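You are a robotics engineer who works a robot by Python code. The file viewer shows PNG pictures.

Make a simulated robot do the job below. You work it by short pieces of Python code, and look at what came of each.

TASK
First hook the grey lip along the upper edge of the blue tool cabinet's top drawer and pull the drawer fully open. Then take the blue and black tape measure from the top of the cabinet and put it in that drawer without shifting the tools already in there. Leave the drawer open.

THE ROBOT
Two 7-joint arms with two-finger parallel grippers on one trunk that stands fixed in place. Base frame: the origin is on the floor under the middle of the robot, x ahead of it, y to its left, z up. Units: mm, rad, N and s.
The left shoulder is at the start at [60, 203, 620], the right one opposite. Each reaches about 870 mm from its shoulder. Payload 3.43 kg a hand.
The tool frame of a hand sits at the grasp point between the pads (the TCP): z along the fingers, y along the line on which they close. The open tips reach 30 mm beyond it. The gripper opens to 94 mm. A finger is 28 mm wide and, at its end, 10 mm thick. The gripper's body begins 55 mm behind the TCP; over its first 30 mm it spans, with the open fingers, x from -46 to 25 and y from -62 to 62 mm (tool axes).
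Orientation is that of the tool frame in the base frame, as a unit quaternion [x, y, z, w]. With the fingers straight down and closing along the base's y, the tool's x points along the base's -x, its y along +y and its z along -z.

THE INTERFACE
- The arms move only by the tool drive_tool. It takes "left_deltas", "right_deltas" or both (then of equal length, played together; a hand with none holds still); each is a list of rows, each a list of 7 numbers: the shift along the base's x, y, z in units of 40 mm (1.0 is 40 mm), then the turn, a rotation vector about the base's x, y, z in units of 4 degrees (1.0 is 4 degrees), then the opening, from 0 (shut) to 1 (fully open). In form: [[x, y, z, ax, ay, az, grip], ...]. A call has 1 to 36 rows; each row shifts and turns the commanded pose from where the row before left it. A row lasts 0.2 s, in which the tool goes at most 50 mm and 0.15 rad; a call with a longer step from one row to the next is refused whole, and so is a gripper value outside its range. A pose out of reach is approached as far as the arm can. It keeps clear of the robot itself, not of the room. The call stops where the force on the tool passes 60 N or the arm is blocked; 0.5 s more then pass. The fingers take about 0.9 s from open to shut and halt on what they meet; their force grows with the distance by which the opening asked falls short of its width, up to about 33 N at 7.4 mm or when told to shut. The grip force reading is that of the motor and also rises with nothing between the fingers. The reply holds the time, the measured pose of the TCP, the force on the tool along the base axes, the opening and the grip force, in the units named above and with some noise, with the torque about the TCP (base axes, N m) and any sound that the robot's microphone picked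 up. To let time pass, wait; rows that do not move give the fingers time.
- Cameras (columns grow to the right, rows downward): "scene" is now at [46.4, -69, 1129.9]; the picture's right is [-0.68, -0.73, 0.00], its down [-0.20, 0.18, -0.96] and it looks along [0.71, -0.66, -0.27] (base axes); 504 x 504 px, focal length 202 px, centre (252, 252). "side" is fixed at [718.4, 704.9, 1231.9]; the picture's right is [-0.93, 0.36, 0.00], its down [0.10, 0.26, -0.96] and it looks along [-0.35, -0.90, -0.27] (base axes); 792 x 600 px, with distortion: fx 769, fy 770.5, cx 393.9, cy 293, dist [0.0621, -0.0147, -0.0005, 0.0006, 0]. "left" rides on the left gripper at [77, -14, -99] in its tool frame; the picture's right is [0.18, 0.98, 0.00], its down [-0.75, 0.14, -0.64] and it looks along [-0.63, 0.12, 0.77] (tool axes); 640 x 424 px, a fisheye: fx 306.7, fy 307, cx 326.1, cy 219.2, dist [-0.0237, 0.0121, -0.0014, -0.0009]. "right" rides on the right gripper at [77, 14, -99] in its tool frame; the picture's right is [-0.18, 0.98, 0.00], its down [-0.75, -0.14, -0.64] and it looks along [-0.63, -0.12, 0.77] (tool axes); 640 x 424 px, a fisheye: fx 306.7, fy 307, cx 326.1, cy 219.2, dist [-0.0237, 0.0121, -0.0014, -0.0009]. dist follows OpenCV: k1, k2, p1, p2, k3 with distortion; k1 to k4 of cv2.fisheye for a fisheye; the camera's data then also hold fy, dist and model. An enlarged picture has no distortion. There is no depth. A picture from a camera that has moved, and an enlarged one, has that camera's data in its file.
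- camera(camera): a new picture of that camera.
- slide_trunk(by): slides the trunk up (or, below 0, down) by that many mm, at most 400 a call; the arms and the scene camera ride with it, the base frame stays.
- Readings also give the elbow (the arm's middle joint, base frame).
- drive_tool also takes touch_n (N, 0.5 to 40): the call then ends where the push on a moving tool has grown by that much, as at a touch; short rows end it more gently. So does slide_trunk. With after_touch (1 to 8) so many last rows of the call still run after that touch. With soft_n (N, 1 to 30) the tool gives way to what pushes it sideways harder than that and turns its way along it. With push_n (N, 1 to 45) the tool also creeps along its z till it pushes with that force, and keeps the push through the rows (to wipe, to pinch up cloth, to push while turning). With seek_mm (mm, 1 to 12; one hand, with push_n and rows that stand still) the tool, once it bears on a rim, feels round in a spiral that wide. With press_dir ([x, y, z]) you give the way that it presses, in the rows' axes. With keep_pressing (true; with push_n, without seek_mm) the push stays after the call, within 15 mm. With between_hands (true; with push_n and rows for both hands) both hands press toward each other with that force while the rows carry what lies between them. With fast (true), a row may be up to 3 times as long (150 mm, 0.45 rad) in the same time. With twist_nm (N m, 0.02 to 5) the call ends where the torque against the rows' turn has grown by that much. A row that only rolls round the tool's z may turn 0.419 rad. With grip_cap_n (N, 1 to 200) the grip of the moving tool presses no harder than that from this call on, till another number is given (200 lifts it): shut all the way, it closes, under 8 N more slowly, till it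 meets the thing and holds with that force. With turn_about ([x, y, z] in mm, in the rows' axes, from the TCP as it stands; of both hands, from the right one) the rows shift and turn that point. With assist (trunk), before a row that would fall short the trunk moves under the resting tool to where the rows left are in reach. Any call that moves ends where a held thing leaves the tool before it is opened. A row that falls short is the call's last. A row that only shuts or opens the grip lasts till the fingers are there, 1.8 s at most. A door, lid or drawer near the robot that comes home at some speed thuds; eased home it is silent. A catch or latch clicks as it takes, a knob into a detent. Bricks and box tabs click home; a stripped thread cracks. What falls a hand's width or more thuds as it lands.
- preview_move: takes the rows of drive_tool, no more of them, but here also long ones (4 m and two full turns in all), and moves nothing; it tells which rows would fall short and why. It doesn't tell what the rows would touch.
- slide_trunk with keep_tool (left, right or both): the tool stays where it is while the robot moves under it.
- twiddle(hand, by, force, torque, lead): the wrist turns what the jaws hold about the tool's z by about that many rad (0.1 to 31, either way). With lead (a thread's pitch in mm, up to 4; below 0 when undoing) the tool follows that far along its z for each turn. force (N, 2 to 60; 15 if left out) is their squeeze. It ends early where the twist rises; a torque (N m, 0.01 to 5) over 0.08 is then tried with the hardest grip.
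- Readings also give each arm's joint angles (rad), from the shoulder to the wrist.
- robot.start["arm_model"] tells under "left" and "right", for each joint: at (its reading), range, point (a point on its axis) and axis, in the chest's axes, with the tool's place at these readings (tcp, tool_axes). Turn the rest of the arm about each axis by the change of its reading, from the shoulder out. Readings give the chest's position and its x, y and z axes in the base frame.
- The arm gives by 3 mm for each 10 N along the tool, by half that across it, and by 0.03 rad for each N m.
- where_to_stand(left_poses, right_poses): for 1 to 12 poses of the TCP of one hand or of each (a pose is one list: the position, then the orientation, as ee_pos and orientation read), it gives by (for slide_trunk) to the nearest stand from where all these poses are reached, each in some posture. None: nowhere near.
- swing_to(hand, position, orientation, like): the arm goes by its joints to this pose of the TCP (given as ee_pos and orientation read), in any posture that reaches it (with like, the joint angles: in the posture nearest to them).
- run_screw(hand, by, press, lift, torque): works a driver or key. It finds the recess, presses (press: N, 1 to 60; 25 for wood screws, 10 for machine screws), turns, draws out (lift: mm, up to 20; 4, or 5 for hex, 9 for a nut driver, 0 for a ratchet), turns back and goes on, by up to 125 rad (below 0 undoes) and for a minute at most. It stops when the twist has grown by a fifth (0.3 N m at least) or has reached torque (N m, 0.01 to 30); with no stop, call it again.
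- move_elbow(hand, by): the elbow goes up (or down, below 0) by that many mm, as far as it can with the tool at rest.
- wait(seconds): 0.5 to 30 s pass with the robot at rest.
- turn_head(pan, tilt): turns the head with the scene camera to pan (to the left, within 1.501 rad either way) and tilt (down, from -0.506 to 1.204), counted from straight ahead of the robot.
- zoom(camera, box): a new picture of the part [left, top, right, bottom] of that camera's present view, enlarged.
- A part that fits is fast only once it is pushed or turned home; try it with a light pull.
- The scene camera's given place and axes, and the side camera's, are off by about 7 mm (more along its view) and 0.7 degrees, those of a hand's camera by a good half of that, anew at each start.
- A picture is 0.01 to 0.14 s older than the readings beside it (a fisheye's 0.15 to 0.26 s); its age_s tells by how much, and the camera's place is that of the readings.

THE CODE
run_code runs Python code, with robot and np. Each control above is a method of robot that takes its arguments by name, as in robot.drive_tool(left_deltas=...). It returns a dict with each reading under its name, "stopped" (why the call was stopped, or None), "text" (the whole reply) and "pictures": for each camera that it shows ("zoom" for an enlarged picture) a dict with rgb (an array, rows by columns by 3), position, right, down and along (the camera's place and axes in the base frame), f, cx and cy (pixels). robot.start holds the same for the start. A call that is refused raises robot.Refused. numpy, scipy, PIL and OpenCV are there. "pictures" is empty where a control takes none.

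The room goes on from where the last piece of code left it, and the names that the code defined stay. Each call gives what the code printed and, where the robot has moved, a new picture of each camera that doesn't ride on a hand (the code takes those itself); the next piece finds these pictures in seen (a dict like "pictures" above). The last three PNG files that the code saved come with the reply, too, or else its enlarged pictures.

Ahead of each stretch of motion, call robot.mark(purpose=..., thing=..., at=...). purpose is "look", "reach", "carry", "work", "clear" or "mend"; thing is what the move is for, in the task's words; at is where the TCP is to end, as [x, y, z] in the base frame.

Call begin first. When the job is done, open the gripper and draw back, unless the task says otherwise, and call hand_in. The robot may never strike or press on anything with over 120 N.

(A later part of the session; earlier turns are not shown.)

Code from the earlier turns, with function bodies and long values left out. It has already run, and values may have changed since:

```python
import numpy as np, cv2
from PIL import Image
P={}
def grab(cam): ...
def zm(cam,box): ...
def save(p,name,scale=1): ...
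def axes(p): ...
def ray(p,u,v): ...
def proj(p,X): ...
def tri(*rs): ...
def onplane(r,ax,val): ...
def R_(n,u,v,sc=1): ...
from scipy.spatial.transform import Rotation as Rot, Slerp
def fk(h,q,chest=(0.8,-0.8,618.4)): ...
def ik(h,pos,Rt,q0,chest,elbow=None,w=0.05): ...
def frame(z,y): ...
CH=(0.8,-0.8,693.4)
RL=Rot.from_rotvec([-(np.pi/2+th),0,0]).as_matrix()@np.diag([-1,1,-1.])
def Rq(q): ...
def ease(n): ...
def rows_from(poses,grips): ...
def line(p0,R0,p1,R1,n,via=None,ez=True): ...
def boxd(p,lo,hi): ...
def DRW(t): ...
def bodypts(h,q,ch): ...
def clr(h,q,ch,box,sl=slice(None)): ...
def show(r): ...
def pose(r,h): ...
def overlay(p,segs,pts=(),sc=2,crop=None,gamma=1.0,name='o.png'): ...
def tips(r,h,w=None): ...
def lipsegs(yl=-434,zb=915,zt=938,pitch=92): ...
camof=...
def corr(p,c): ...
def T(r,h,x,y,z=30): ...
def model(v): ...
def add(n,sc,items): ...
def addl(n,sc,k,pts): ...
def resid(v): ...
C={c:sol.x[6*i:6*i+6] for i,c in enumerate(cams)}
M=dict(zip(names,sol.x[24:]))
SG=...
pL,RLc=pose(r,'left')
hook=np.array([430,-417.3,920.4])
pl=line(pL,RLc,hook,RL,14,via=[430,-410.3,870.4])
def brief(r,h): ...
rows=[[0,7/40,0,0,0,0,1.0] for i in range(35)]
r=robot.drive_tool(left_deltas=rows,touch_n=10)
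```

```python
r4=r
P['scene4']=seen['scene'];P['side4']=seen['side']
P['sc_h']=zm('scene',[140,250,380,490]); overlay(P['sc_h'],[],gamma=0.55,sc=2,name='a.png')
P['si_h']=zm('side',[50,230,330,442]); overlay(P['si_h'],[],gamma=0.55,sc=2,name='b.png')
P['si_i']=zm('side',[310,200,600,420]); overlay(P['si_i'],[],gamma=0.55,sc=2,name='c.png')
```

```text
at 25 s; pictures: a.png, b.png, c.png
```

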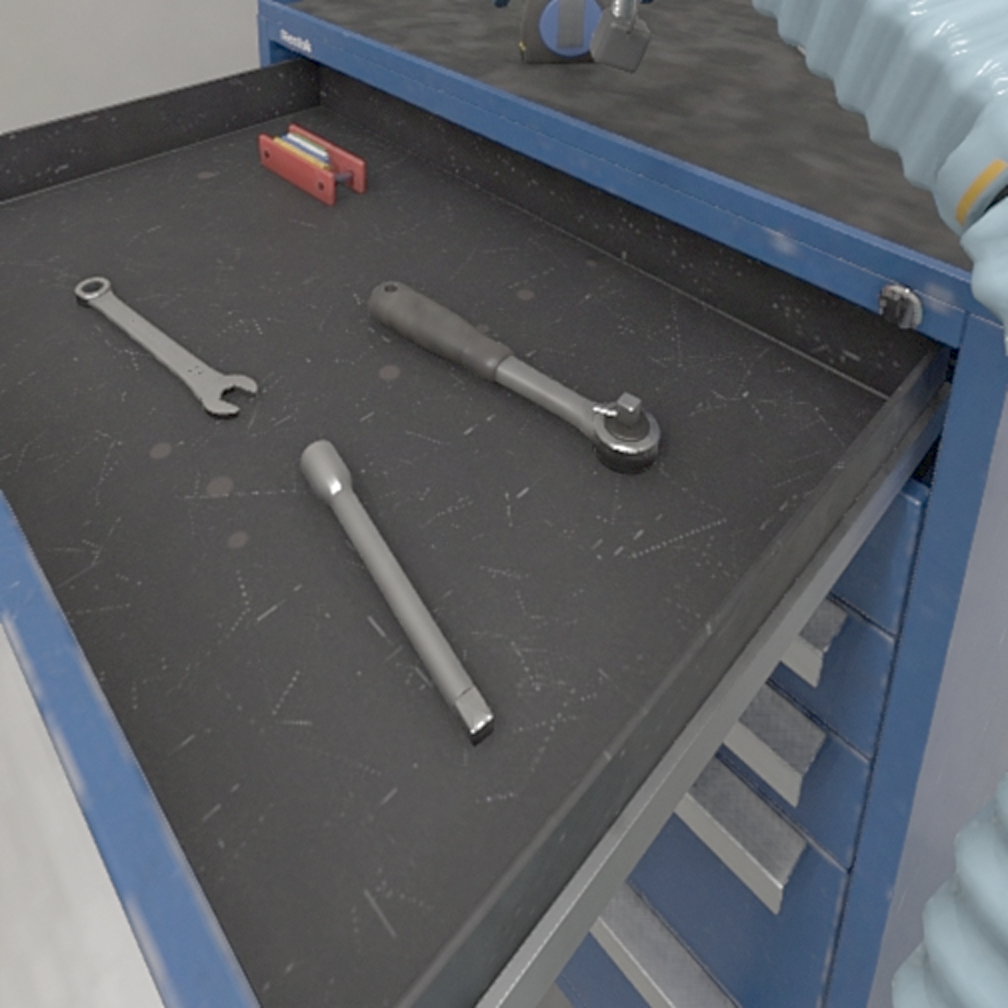

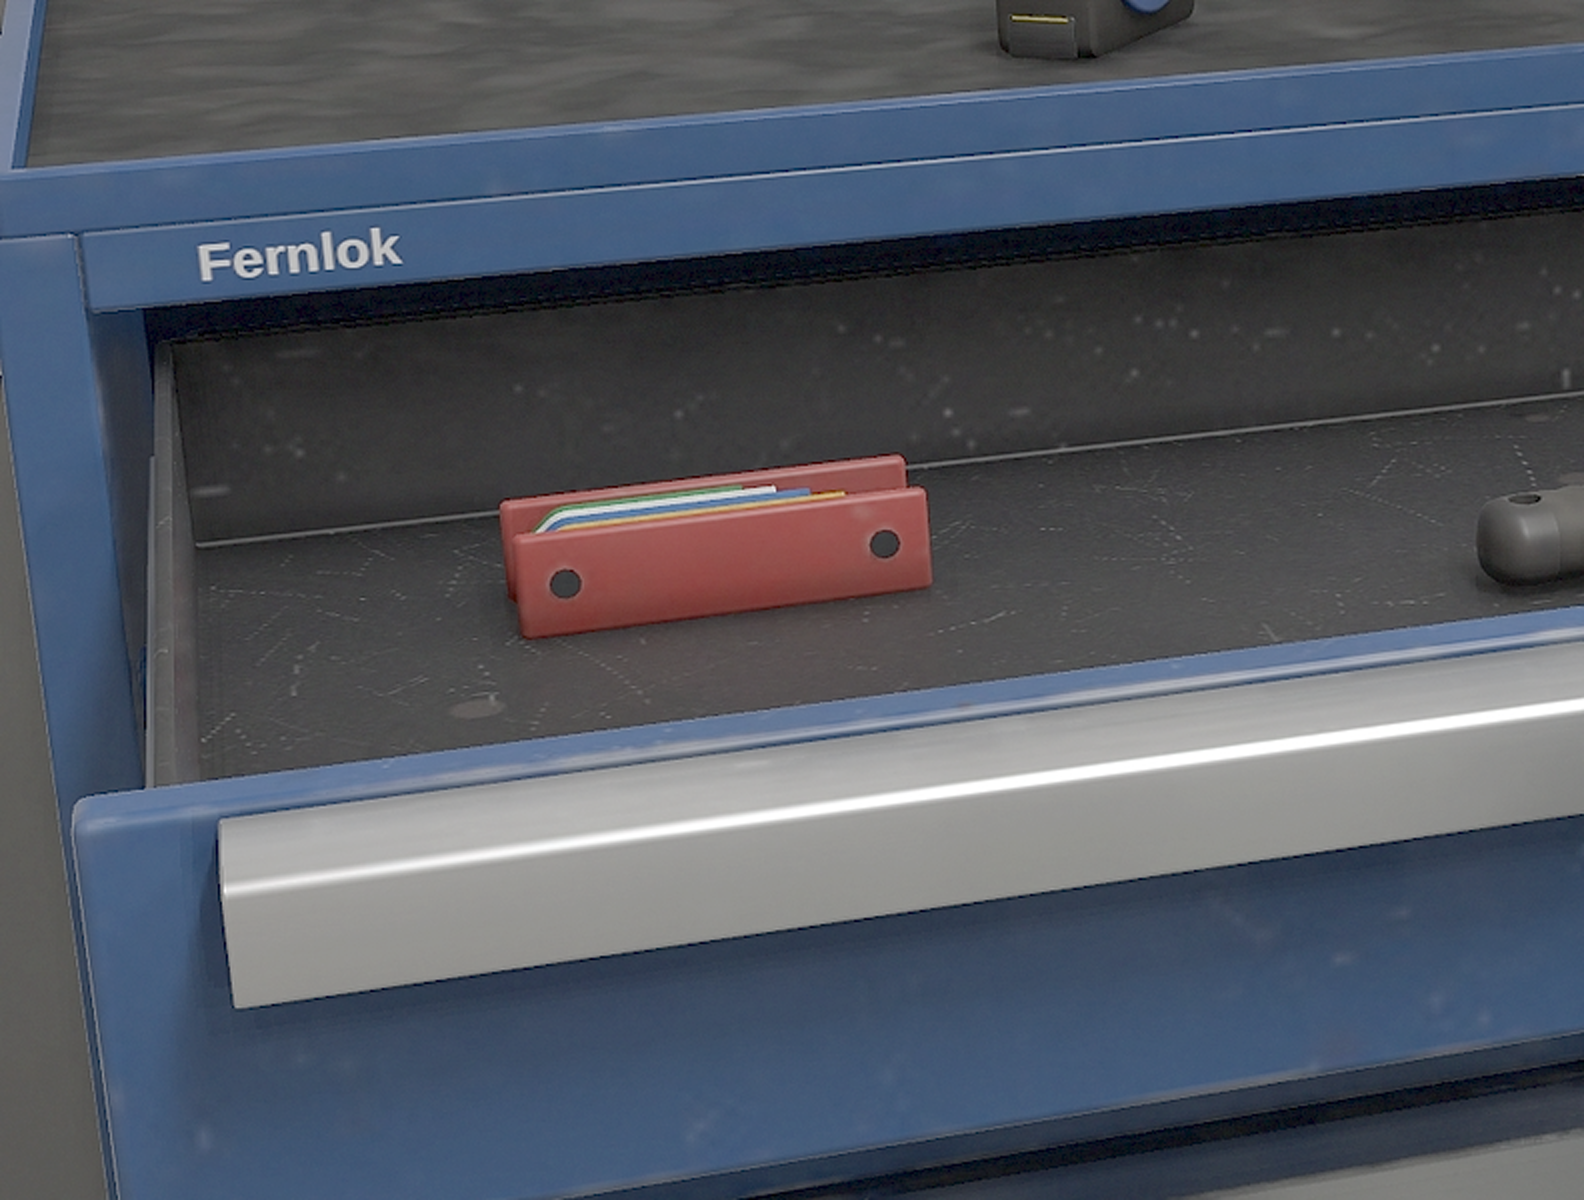

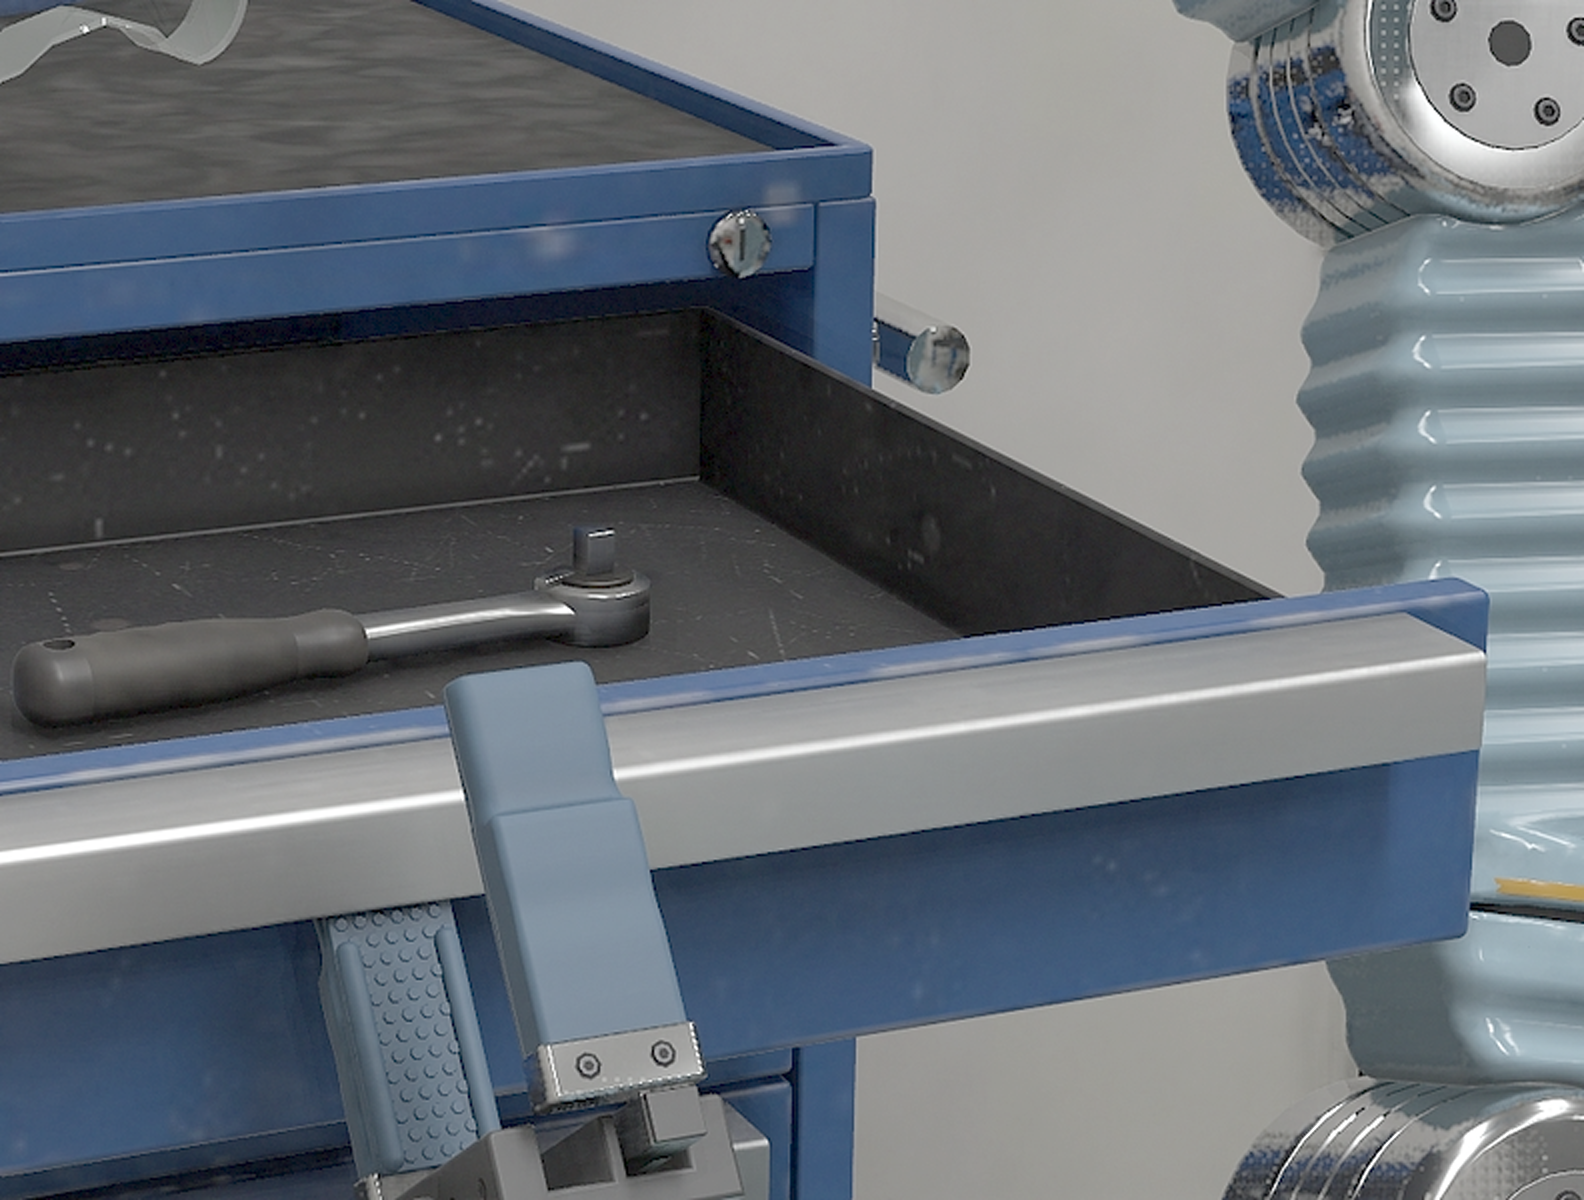

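```python
camof.update({'sc_h':'scene','si_h':'side','si_i':'side','scene4':'scene','side4':'side','si_c':'side'})
def PC(n): return corr(P[n],C[camof[n]])
def RC(n,u_,v_,sc=2): return ray(PC(n),(u_+.5)/sc-.5,(v_+.5)/sc-.5)
print('far back floor corner',tri(RC('sc_h',321,106),RC('si_h',197,546)))
print('far back top corner',tri(RC('sc_h',319,62),RC('si_h',174,345)))
print('hex screw R',tri(RC('sc_h',320,186),RC('si_h',884,544)))
print('hex screw L',tri(RC('sc_h',266,156),RC('si_h',565,583)))
print('hex corner floor',tri(RC('sc_h',332,205),RC('si_h',931,586)))
print('ratchet hole',tri(RC('sc_h',390,289),RC('si_i',60,645)))
print('ratchet square',tri(RC('sc_h',629,400),RC('si_i',594,530)))
print('spot',tri(RC('sc_h',207,175),RC('si_h',477,709)))
zf=846
print('near back floor',onplane(RC('si_i',699,478),2,zf))
print('lip near t',onplane(RC('si_i',1484,654),2,M['zt']),'lip far b',onplane(RC('si_h',234,1008),2,M['zb']))
def topview(p,z,x=(100,800),y=(-560,-40),k=1.5,gamma=0.55):
    xs=np.arange(x[1],x[0],-1/k); ys=np.arange(y[1],y[0],-1/k)
    Y,X=np.meshgrid(ys,xs); uv=proj(p,np.c_[X.ravel(),Y.ravel(),np.full(X.size,z)]).reshape(*X.shape,2).astype(np.float32)
    a=(255*(np.asarray(p['rgb'])/255.)**gamma).astype(np.uint8)
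    im=cv2.remap(a,uv[...,0],uv[...,1],cv2.INTER_CUBIC)
    for xx in range(int(np.ceil(x[0]/50))*50,x[1],50):
        v_=int((x[1]-xx)*k); cv2.line(im,(0,v_),(12,v_),(255,255,0)); cv2.putText(im,str(xx),(14,v_+4),0,0.4,(255,255,0))
        for yy in range(int(np.ceil(y[0]/50))*50,y[1],50): cv2.circle(im,(int((y[1]-yy)*k),v_),1,(255,255,0),-1)
    for yy in range(int(np.ceil(y[0]/50))*50,y[1],50): cv2.putText(im,str(yy),(int((y[1]-yy)*k)-15,12),0,0.4,(255,255,0))
    return im
P['sc_i']=zm('scene',[85,230,365,504]); camof['sc_i']='scene'
Image.fromarray(topview(PC('sc_i'),zf+4)).save('a.png')
```

```text
far back floor corner (array([ 750.737, -533.221,  852.854]), [0.5, 0.5])
far back top corner (array([ 749.562, -532.435,  906.407]), [3.5, 3.5])
hex screw R (array([ 580.397, -420.179,  866.891]), [0.1, 0.1])
hex screw L (array([ 661.163, -417.39 ,  866.373]), [0.8, 0.8])
hex corner floor (array([ 568.697, -423.368,  852.942]), [0.4, 0.4])
ratchet hole (array([ 419.742, -367.429,  875.559]), [0.0, 0.0])
ratchet square (array([ 250.082, -391.328,  883.955]), [0.4, 0.4])
spot (array([ 687.141, -373.554,  851.77 ]), [0.2, 0.2])
near back floor [ 141.294 -554.464  846.   ]
lip near t [157.435 -80.443 927.686] lip far b [741.612 -81.174 903.958]
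at 25 s; pictures: a.png
```

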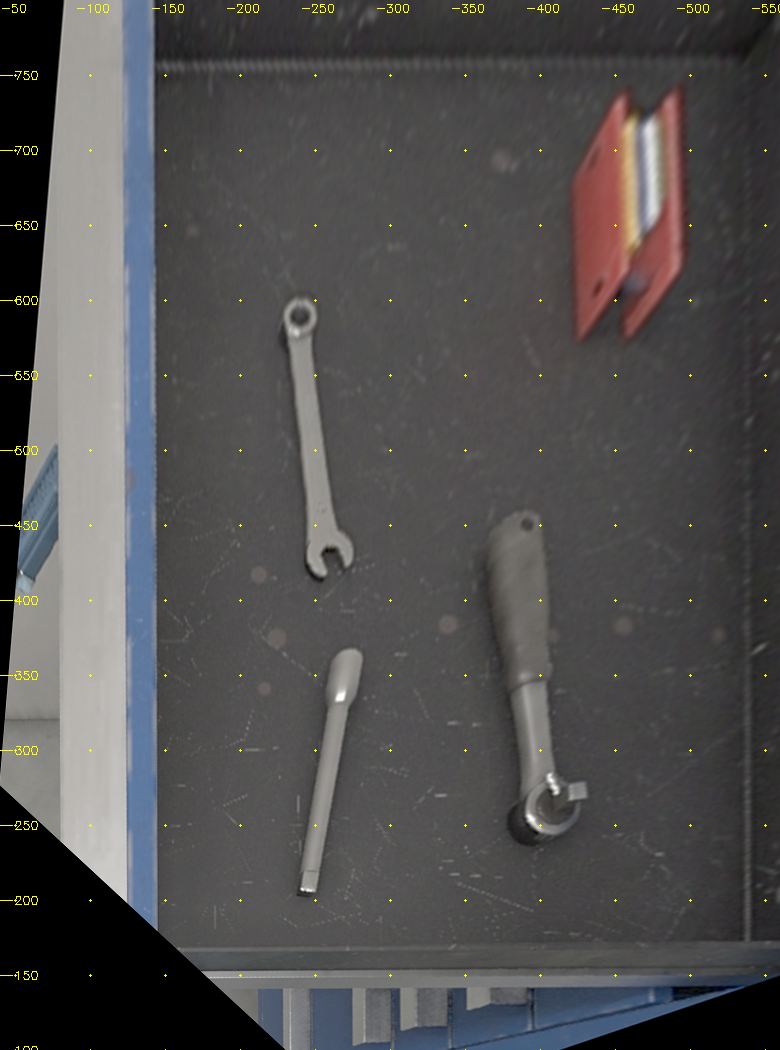

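```python
P['r_t']=zm('right',[225,45,375,175]); camof['r_t']='right'; overlay(P['r_t'],[],gamma=0.5,sc=2,name='a.png')
P['si_t']=zm('side',[205,188,285,248]); camof['si_t']='side'; overlay(P['si_t'],[],gamma=0.5,sc=1,name='b.png')
P['sc_t']=zm('scene',[255,235,300,280]); camof['sc_t']='scene'; overlay(P['sc_t'],[],gamma=0.5,sc=2,name='c.png')
print({a:(b if a!='rgb' else b.shape) for a,b in P['r_t'].items()})
print({a:(b if a!='rgb' else b.shape) for a,b in P['r1'].items()})
```

```text
{'position': array([ 307.7, -435.9, 1060.5]), 'right': array([0.664, 0.732, 0.15 ]), 'down': array([-0.148, -0.068,  0.987]), 'along': array([ 0.733, -0.678,  0.063]), 'f': 1116.5, 'cx': 436.3, 'cy': 776.8, 'age_s': 0.222, 'rgb': (640, 640, 3)}
{'position': array([ 307.9, -436.3, 1060.3]), 'right': array([0.664, 0.732, 0.15 ]), 'down': array([-0.148, -0.068,  0.987]), 'along': array([ 0.733, -0.678,  0.063]), 'f': 306.7, 'cx': 326.1, 'cy': 219.2, 'fy': 307.0, 'dist': array([-0.024,  0.012, -0.001, -0.001]), 'model': 'fisheye', 'age_s': 0.224, 'rgb': (424, 640, 3)}
at 25 s; pictures: a.png, b.png, c.png
```

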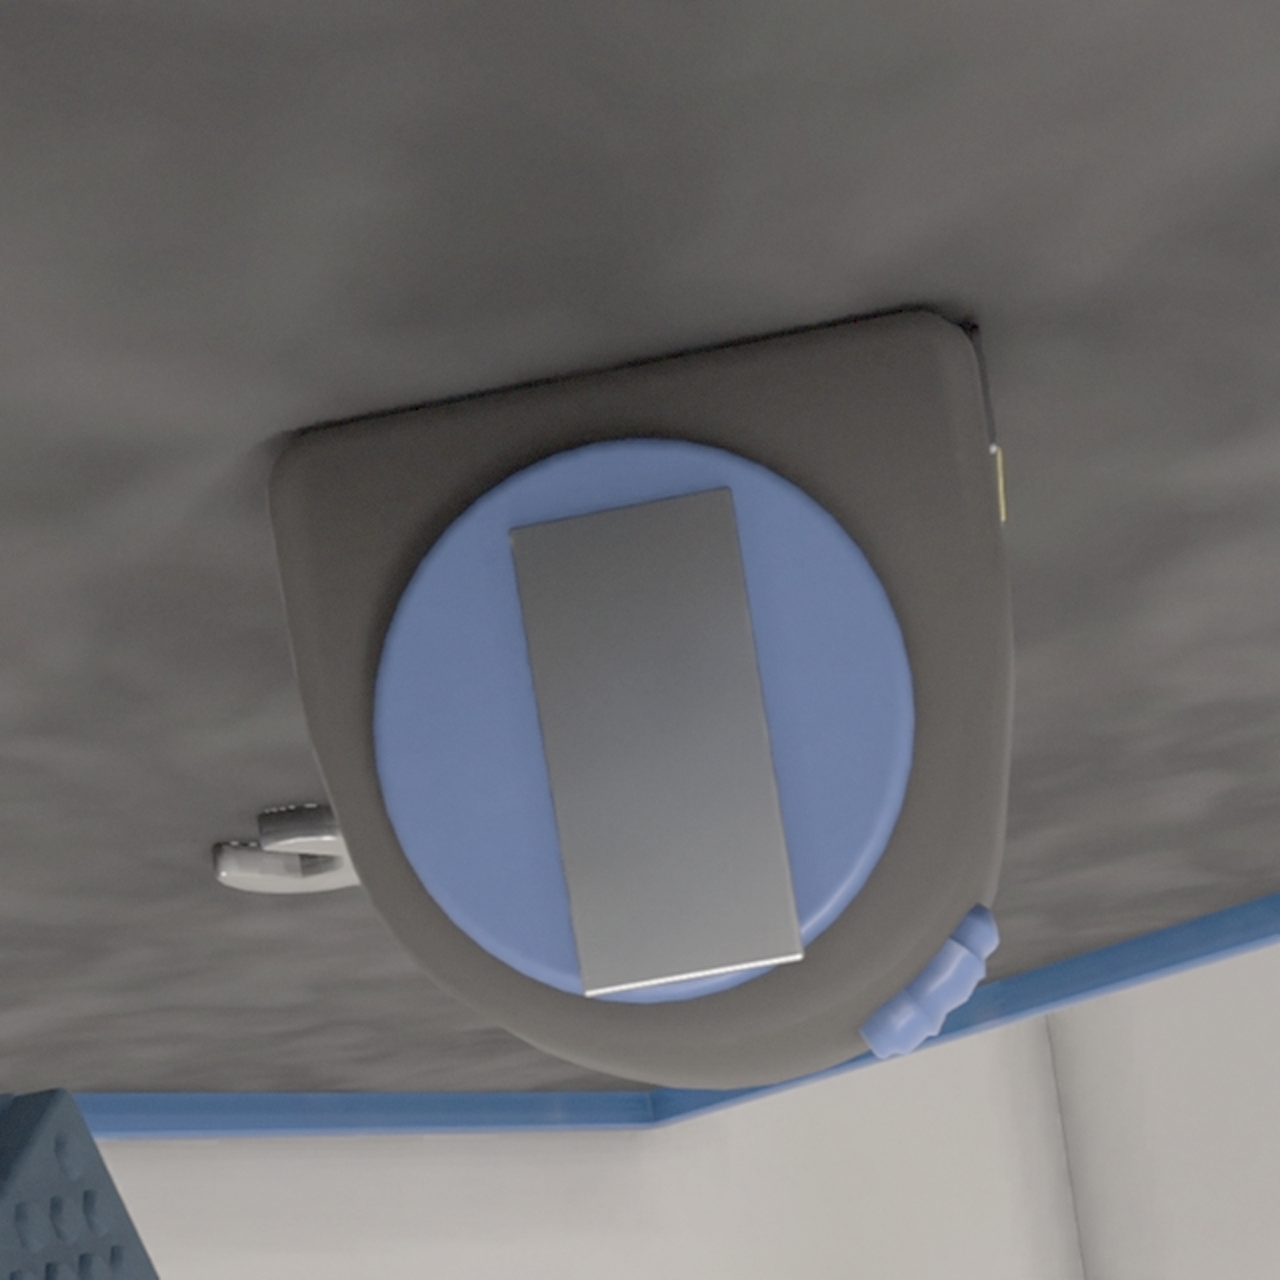

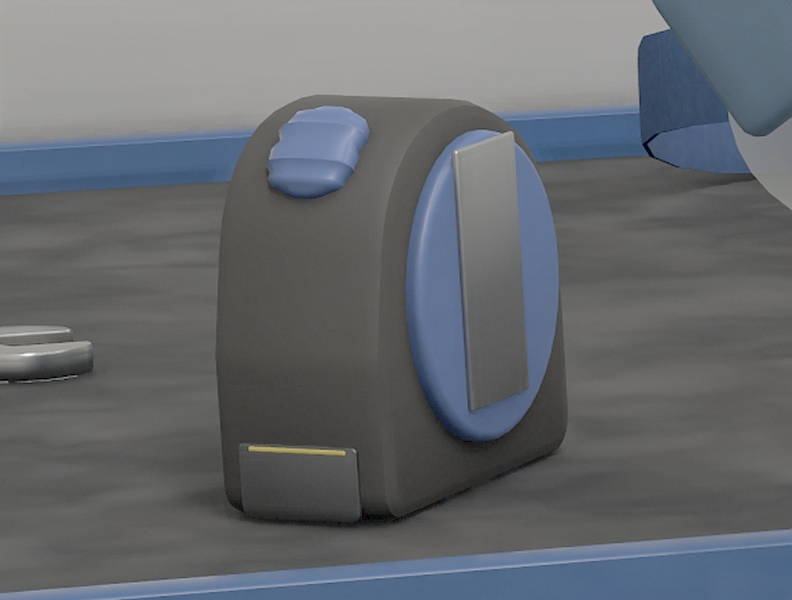

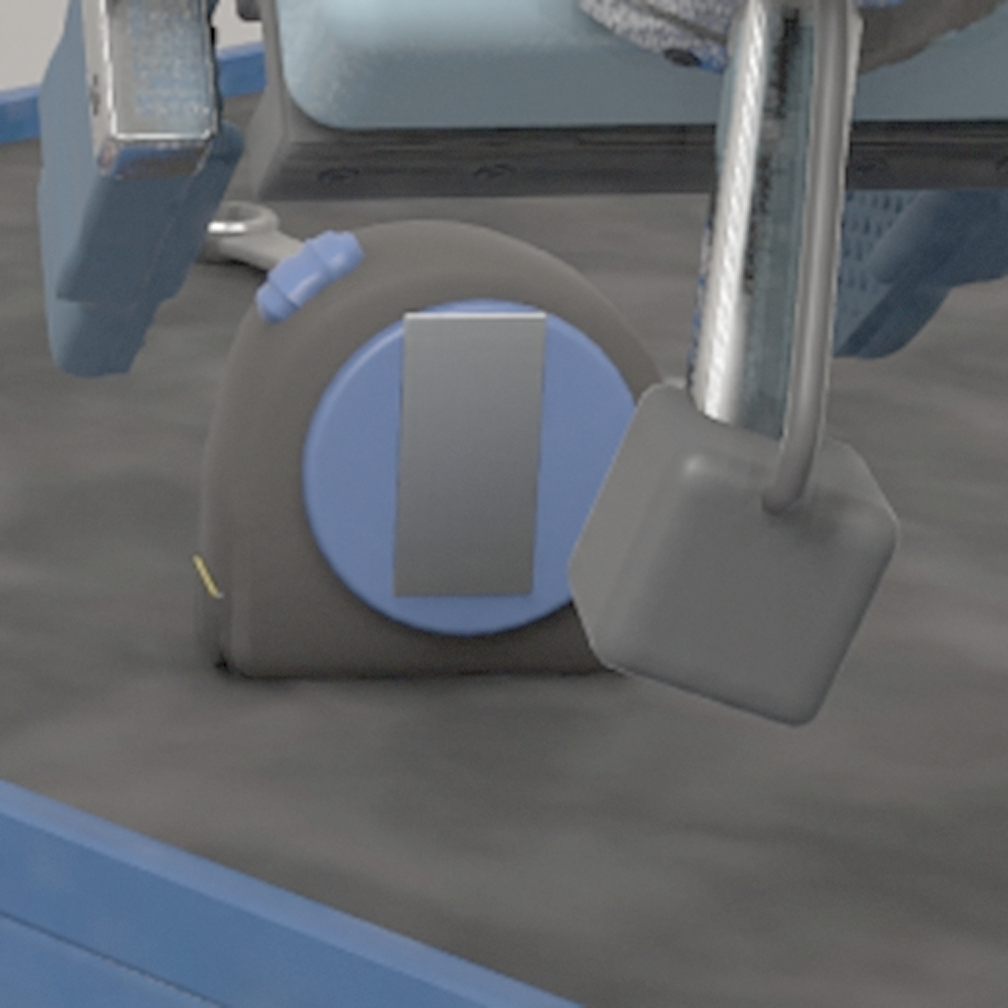

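```python
TL=tri(RC('r_t',802,957),RC('si_t',455,151,1),RC('sc_t',405,314));TR=tri(RC('r_t',586,994),RC('si_t',514,133,1),RC('sc_t',546,314))
BL=tri(RC('r_t',730,487),RC('si_t',473,410,1),RC('sc_t',394,596));BR=tri(RC('r_t',510,530),RC('si_t',527,390,1),RC('sc_t',532,594))
print(TL,TR,BL,BR,sep='\n')
d=(TL[0]-TR[0])+(BL[0]-BR[0]);print('yaw clip',np.degrees(np.arctan2(d[1],d[0])))
cl=(TL[0]+TR[0]+BL[0]+BR[0])/4;print(cl)
fb=tri(RC('r_t',922,309),RC('si_t',400,517,1),RC('sc_t',245,676));bb=tri(RC('r_t',297,433),RC('si_t',558,449,1))
print(fb,bb);d=fb[0]-bb[0];print('yaw base',np.degrees(np.arctan2(d[1],d[0])),np.linalg.norm(d))
zm_=(fb[0][2]+bb[0][2])/2
for n,a,b,sc in (('r_t',(922,309),(297,433),2),('si_t',(400,517),(558,449),1),('sc_t',(245,676),(615,671),2)):
    A=onplane(RC(n,*a,sc),2,zm_);B=onplane(RC(n,*b,sc),2,zm_);d=A-B;print(n,A,B,np.degrees(np.arctan2(d[1],d[0])))
print('yellow ends',tri(RC('r_t',999,448),RC('si_t',345,454,1),RC('sc_t',219,597)),tri(RC('r_t',1003,520),RC('si_t',249,449,1),RC('sc_t',197,558)))
yaw=np.radians(52); l=np.array([np.cos(yaw),np.sin(yaw),0]);u=np.array([l[1],-l[0],0])
def onpl(r_,p0,n): o,d=r_; return o+d*((p0-o)@n)/(d@n)
def loc(X): return np.array([(X-cl)@l,(X-cl)@u,X[2]-zm_])
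print('base',loc(fb[0]),loc(bb[0]))
print('back outline',[loc(onpl(RC('r_t',*a),cl+u*9,u)).round(1) for a in [(270,480),(287,620),(313,750),(360,885),(420,965)]])
print('front outline',[loc(onpl(RC('r_t',*a),cl+u*9,u)).round(1) for a in [(968,345),(985,450),(1003,600),(1000,720)]])
print('front outline far',[loc(onpl(RC('r_t',*a),cl+u*38,u)).round(1) for a in [(1006,530),(1014,650),(1008,800),(995,900)]])
print('button',loc(tri(RC('r_t',990,915),RC('si_t',310,196,1),RC('sc_t',266,318))[0]))
print('thickness',[loc(onpl(RC('si_t',*a,1),cl+l*34,l)).round(1) for a in [(225,490),(242,480),(360,480),(388,480),(217,350),(378,350)]])
print('cam cube', onpl(RC('sc_t',800,724),P['r_t']['position']-u*22,u), onpl(RC('sc_t',600,665),P['r_t']['position'],u),P['r_t']['position'])
```

```text
(array([ 474.12 , -585.106, 1020.175]), [0.4, 0.1, 0.5])
(array([ 460.624, -601.67 , 1020.047]), [0.2, 0.2, 0.3])
(array([ 473.609, -584.521,  975.771]), [0.5, 0.3, 0.3])
(array([ 460.784, -601.88 ,  975.395]), [0.6, 0.5, 0.1])
yaw clip 52.1938113130801
[ 467.284 -593.294  997.847]
(array([ 489.913, -570.41 ,  961.388]), [1.1, 0.6, 1.2]) (array([ 452.116, -620.681,  960.675]), [0.5, 0.5])
yaw base 53.061750975938466 62.899408879717086
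r_t [ 490.746 -572.329  961.031] [ 452.375 -620.934  961.031] 51.710549573512196
si_t [ 489.593 -569.84   961.031] [ 452.73  -616.716  961.031] 51.81932037042664
sc_t [ 491.551 -570.477  961.031] [ 454.991 -615.98   961.031] 51.218505903708156
yellow ends (array([ 498.102, -571.068,  972.506]), [0.5, 0.2, 0.3]) (array([ 512.502, -581.754,  972.738]), [0.7, 0.6, 0.4])
base [31.964  3.743  0.356] [-30.92    4.908  -0.356]
back outline [array([-35.4,   9. ,   2.2]), array([-36.2,   9. ,  15.8]), array([-35.8,   9. ,  28.8]), array([-33.4,   9. ,  42.7]), array([-28.7,   9. ,  51.6])]
front outline [array([34.9,  9. ,  2.6]), array([35. ,  9. , 12.6]), array([34.6,  9. , 26.9]), array([32.5,  9. , 38.2])]
front outline far [array([37.1, 38. , 10. ]), array([36. , 38. , 22.8]), array([32.9, 38. , 38.7]), array([29.8, 38. , 49.2])]
button [29.048 18.318 54.077]
thickness [array([34. , 34.9,  3.2]), array([34. , 31.6,  5.1]), array([34. ,  9.3,  6.4]), array([34. ,  4. ,  6.7]), array([34. , 34.7, 27.3]), array([34. ,  4.5, 28.9])]
cam cube [ 286.648 -427.112 1045.003] [ 313.04  -429.065 1043.601] [ 307.7 -435.9 1060.5]
at 25 s; pictures: none, as the robot has not moved
```

```python
BOX=([142,-540,845],[760,-122,911]); PAN=([135,-123,838],[765,-80,931]); CAB=([110,-940,100],[791,-486,970])
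phi=39;f=np.radians(phi); zt=u*np.cos(f)+np.array([0,0,-np.sin(f)]); RR=frame(zt,l)
grasp=np.array([cl[0],cl[1],999.5])
q=np.array(r['right_joint angles'])
qg,e=ik('right',grasp,RR,q,CH);print('grasp',qg,round(e,1),fk('right',qg,CH)[2][3].round(),[clr('right',qg,CH,b,slice(0,28)) for b in (BOX,PAN,CAB)])
def Rplace(psi):
    a=np.radians(psi); h=np.array([np.cos(a),np.sin(a),0]); g=np.radians(90-phi)
    z=h*np.cos(g)+np.array([0,0,-np.sin(g)]); x=h*np.sin(g)+np.array([0,0,np.cos(g)])
    return np.c_[x,np.cross(z,x),z]
for psi in (-50,-35,-20,0,20,35):
    Rp=Rplace(psi)
    for j7 in (-2.7,2.7):
        q0=qg.copy();q0[6]=j7
        qq,e=ik('right',np.array([505,-345,891.]),Rp,q0,CH,elbow=np.array([40,-290,1030]))
        print(psi,'down in world of tape normal',(Rp@RR.T@u).round(2),qq,round(e,1),fk('right',qq,CH)[2][3].round(),[clr('right',qq,CH,b,slice(0,28)) for b in (BOX,PAN,CAB)])
pL,RLc=pose(r,'left')
end=np.array([425,80,850.])
way=[pL,pL+[0,-0.5,-5],pL+[0,-0.5,-13],pL+[0,1,-23],pL+[0,5,-33],pL+[0,14,-43],pL+[-1,28,-52],pL+[-2,46,-59],pL+[-3,66,-65],pL+[-4,86,-69],pL+[-5,103,-71],pL+[-5,113,-72],end]
rows=rows_from([(np.array(w),RLc) for w in way],1.0)
print(robot.preview_move(left_deltas=rows)['text'])
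robot.mark(purpose='clear',thing="grey lip of the top drawer",at=end.tolist())
r=robot.drive_tool(left_deltas=rows); brief(r,'left')
```

```text
grasp [ 0.198 -0.002 -0.218  1.148 -0.459  0.955  0.158] 0.0 [  92. -335. 1012.] [(14, 6), (99, 3), (92, 16)]
-50 down in world of tape normal [ 0. -0. -1.] [-1.259  0.105 -1.129  1.614 -0.863  1.203 -1.994] 0.0 [ 106. -283. 1027.] [(5, 5), (78, 3), (153, 27)]
-50 down in world of tape normal [ 0. -0. -1.] [ 2.157 -1.247  0.811  1.614  0.994  1.299  2.972] 0.0 [257. -15. 906.] [(-7, 5), (-36, 5), (211, 26)]
-35 down in world of tape normal [ 0.  0. -1.] [ 1.165 -0.102  1.237  1.675 -0.742  1.029 -2.298] 0.0 [  82. -288. 1028.] [(21, 5), (84, 3), (150, 27)]
-35 down in world of tape normal [ 0.  0. -1.] [ 1.848 -0.857  1.067  1.675  0.605  0.964  2.972] 0.0 [158. -70. 997.] [(-27, 5), (-46, 6), (188, 26)]
-20 down in world of tape normal [-0. -0. -1.] [ 0.807 -0.125  0.802  1.7   -0.541  0.899 -2.686] 0.0 [  66. -292. 1028.] [(31, 5), (89, 3), (149, 27)]
-20 down in world of tape normal [-0. -0. -1.] [ 1.606 -0.523  1.144  1.7    0.269  0.832  2.972] 0.0 [  98. -161. 1035.] [(11, 5), (22, 6), (160, 26)]
0 down in world of tape normal [ 0.  0. -1.] [-1.072 -0.197 -0.924  1.674 -0.61   0.967 -2.972] 0.0 [  63. -371.  996.] [(32, 5), (111, 2), (69, 27)]
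0 down in world of tape normal [ 0.  0. -1.] [ 0.782 -0.137  0.652  1.674 -0.158  0.858  2.972] 0.0 [  62. -295. 1027.] [(33, 5), (90, 3), (120, 26)]
20 down in world of tape normal [-0.  0. -1.] [-1.853 -0.814 -0.998  1.585 -1.172  1.506 -2.972] 0.0 [ 154. -494.  855.] [(-58, 27), (133, 0), (-58, 27)]
20 down in world of tape normal [-0.  0. -1.] [ 1.039 -0.096  0.798  1.585  0.161  0.994  2.413] 0.0 [  78. -303. 1025.] [(23, 5), (90, 3), (84, 26)]
35 down in world of tape normal [ 0.  0. -1.] [-2.212 -1.188 -0.675  1.567 -1.508  1.977 -2.972] 25.5 [ 262. -475.  760.] [(-48, 17), (133, 0), (-47, 27)]
35 down in world of tape normal [ 0.  0. -1.] [-0.009  0.003 -0.242  1.48   0.209  1.153  2.164] 0.0 [  95. -329. 1014.] [(12, 5), (96, 3), (63, 26)]
every row is in reach
28.7 None [425.8, 80.8, 851.9] F [0.3, 0.8, 0.3] M [0.0, -0.01, 0.02] w 94.0 0.0 elbow [273.7, 392.6, 889.0] [0.574, 0.681, 0.684, 2.204, 1.637, 1.759, -1.185]
at 29 s; pictures: scene, side
```

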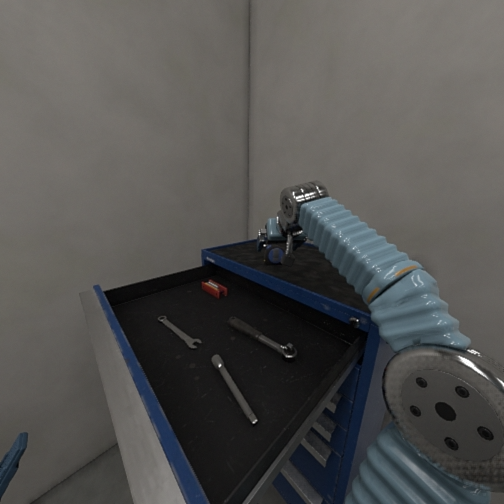

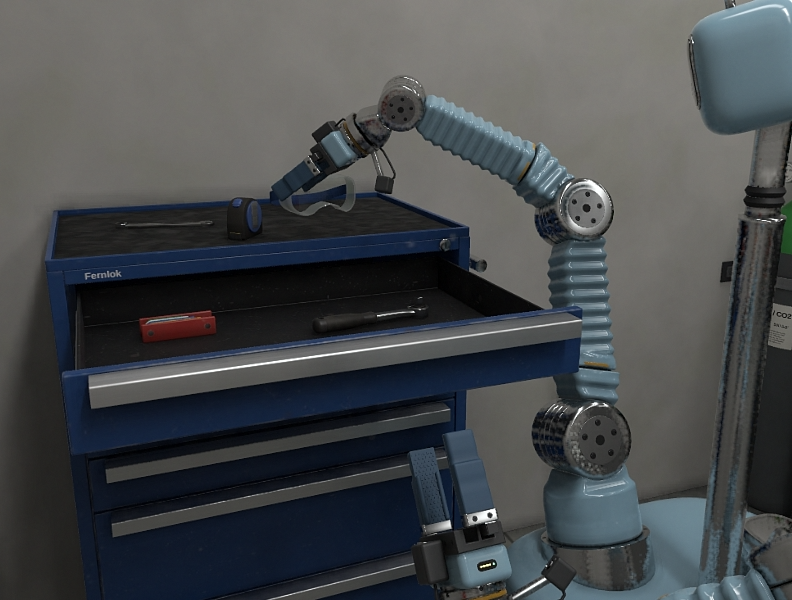

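```python
pR,RRc=pose(r,'right')
via=grasp-u*55+np.array([0,0,32.])
pr=line(pR,RRc,grasp,RR,12,via=via)
for p,R in pr[::2]: print(loc(p).round(1))
rows=rows_from(pr,1.0)
print(robot.preview_move(right_deltas=rows)['text'])
robot.mark(purpose='reach',thing="blue and black tape measure",at=grasp.tolist())
r=robot.drive_tool(right_deltas=rows); brief(r,'right'); print(loc(pose(r,'right')[0]), np.degrees(Rot.from_matrix(pose(r,'right')[1]@RR.T).as_rotvec()))
P['r5']=grab('right'); overlay(P['r5'],[],gamma=0.55,sc=2,name='a.png')
P['si_u']=zm('side',[200,140,400,292]); overlay(P['si_u'],[],gamma=0.55,sc=1,name='b.png')
```

```text
[ 15.3 -98.1 103.4]
[ 11.9 -87.6  95.5]
[  7.6 -71.5  84. ]
[  3.8 -52.   70.7]
[  1.3 -31.6  57.5]
[  0.2 -13.1  46.2]
[ 0.   0.  38.5]
every row is in reach
31.6 None [469.5, -593.4, 999.6] F [-0.3, -0.2, 1.1] M [0.03, -0.01, -0.02] w 94.3 0.0 elbow [94.5, -334.8, 1011.4] [0.131, 0.0, -0.288, 1.129, -0.445, 0.967, 0.143]
[ 1.281  1.811 38.569] [0.233 0.118 0.221]
at 32 s; pictures: scene, side, a.png, b.png
```

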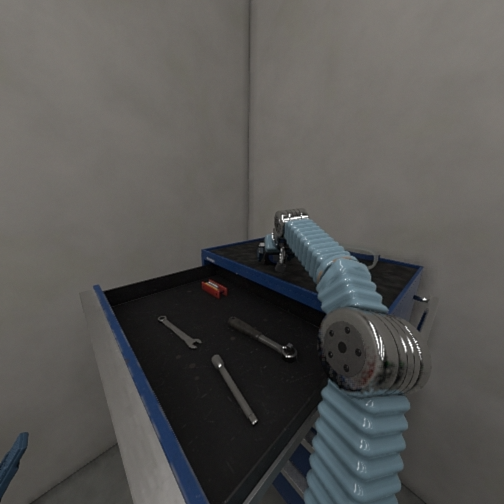

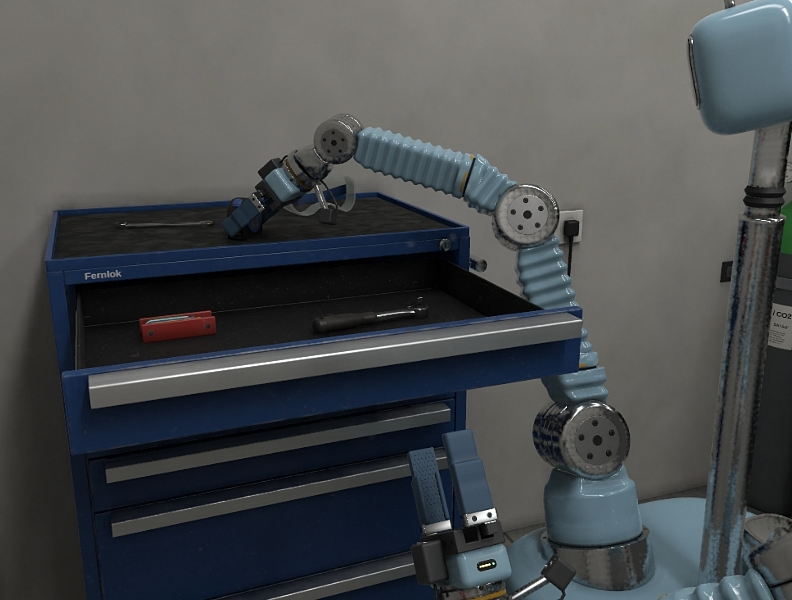

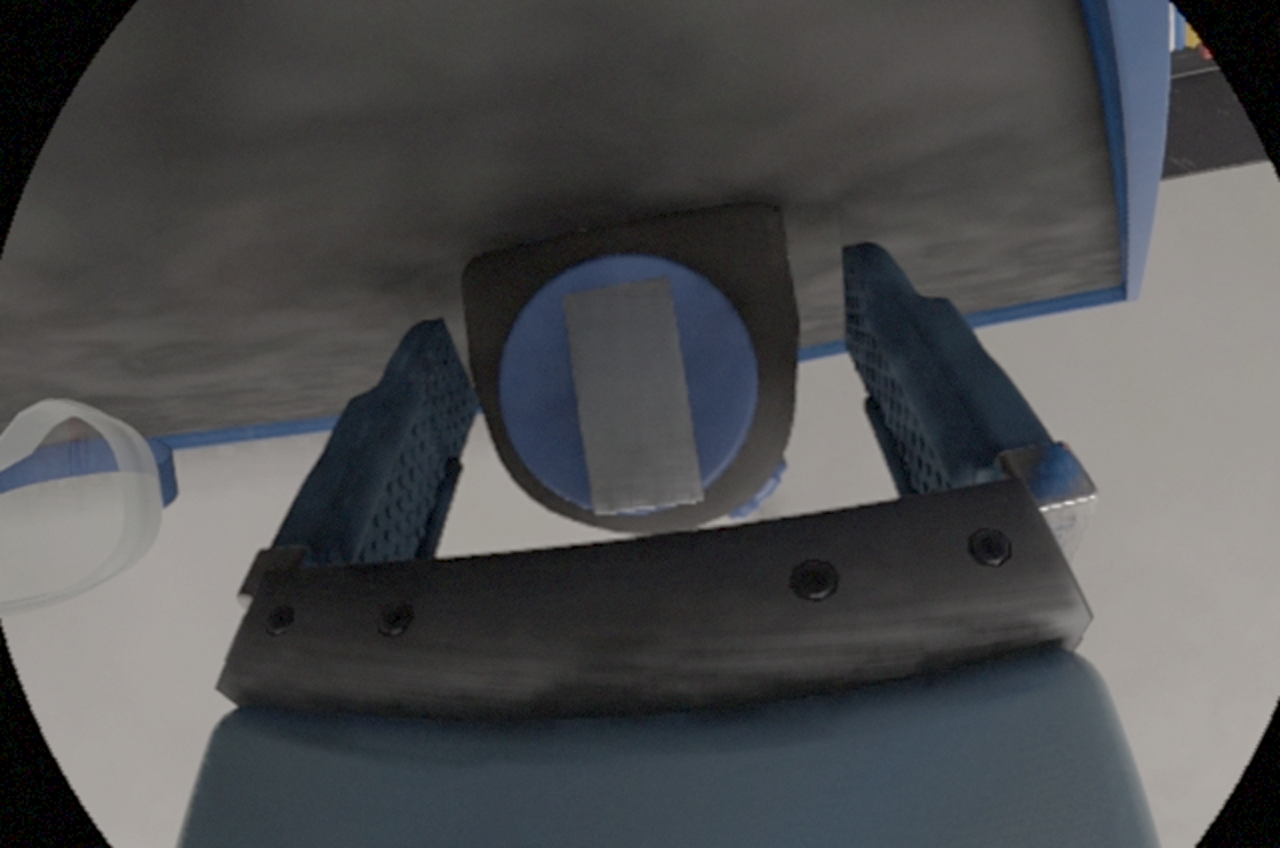

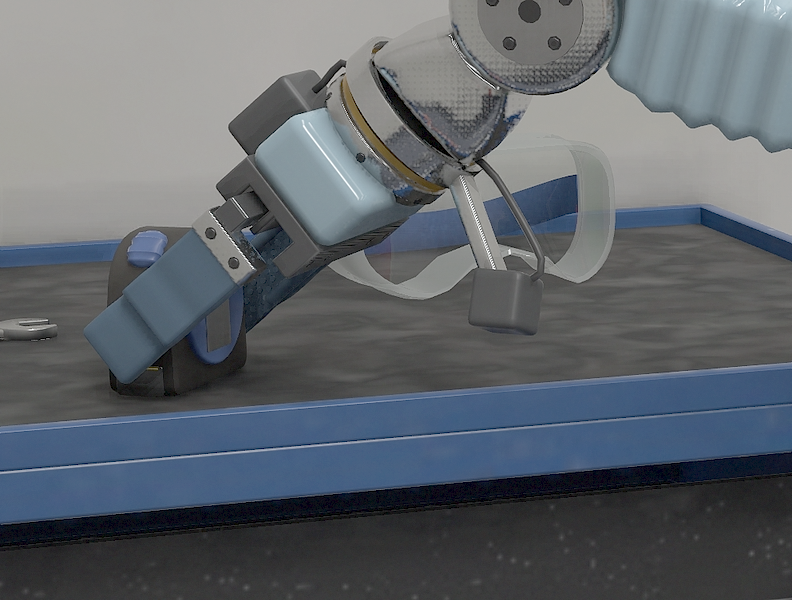

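```python
dv=(-1.5*u-1.5*l+np.array([0,0,1.5]))/40
rows=[[*map(float,dv),0,0,0,0.88],[0,0,0,0,0,0,0.0]]
r=robot.drive_tool(right_deltas=rows); brief(r,'right'); print(loc(pose(r,'right')[0]))
r6=r
P['r6']=grab('right'); overlay(P['r6'],[],gamma=0.55,sc=2,name='a.png')
P['si_v']=zm('side',[205,178,305,254]); overlay(P['si_v'],[],gamma=0.55,sc=1,name='b.png')
```

```text
32.8 None [465.8, -593.1, 1000.9] F [0.8, -0.9, 0.7] M [0.02, 0.04, 0.04] w 71.7 33.3 elbow [91.3, -332.2, 1009.9] [0.129, -0.005, -0.286, 1.131, -0.452, 0.97, 0.147]
[-0.761 -1.289 39.869]
at 33 s; pictures: scene, side, a.png, b.png
```

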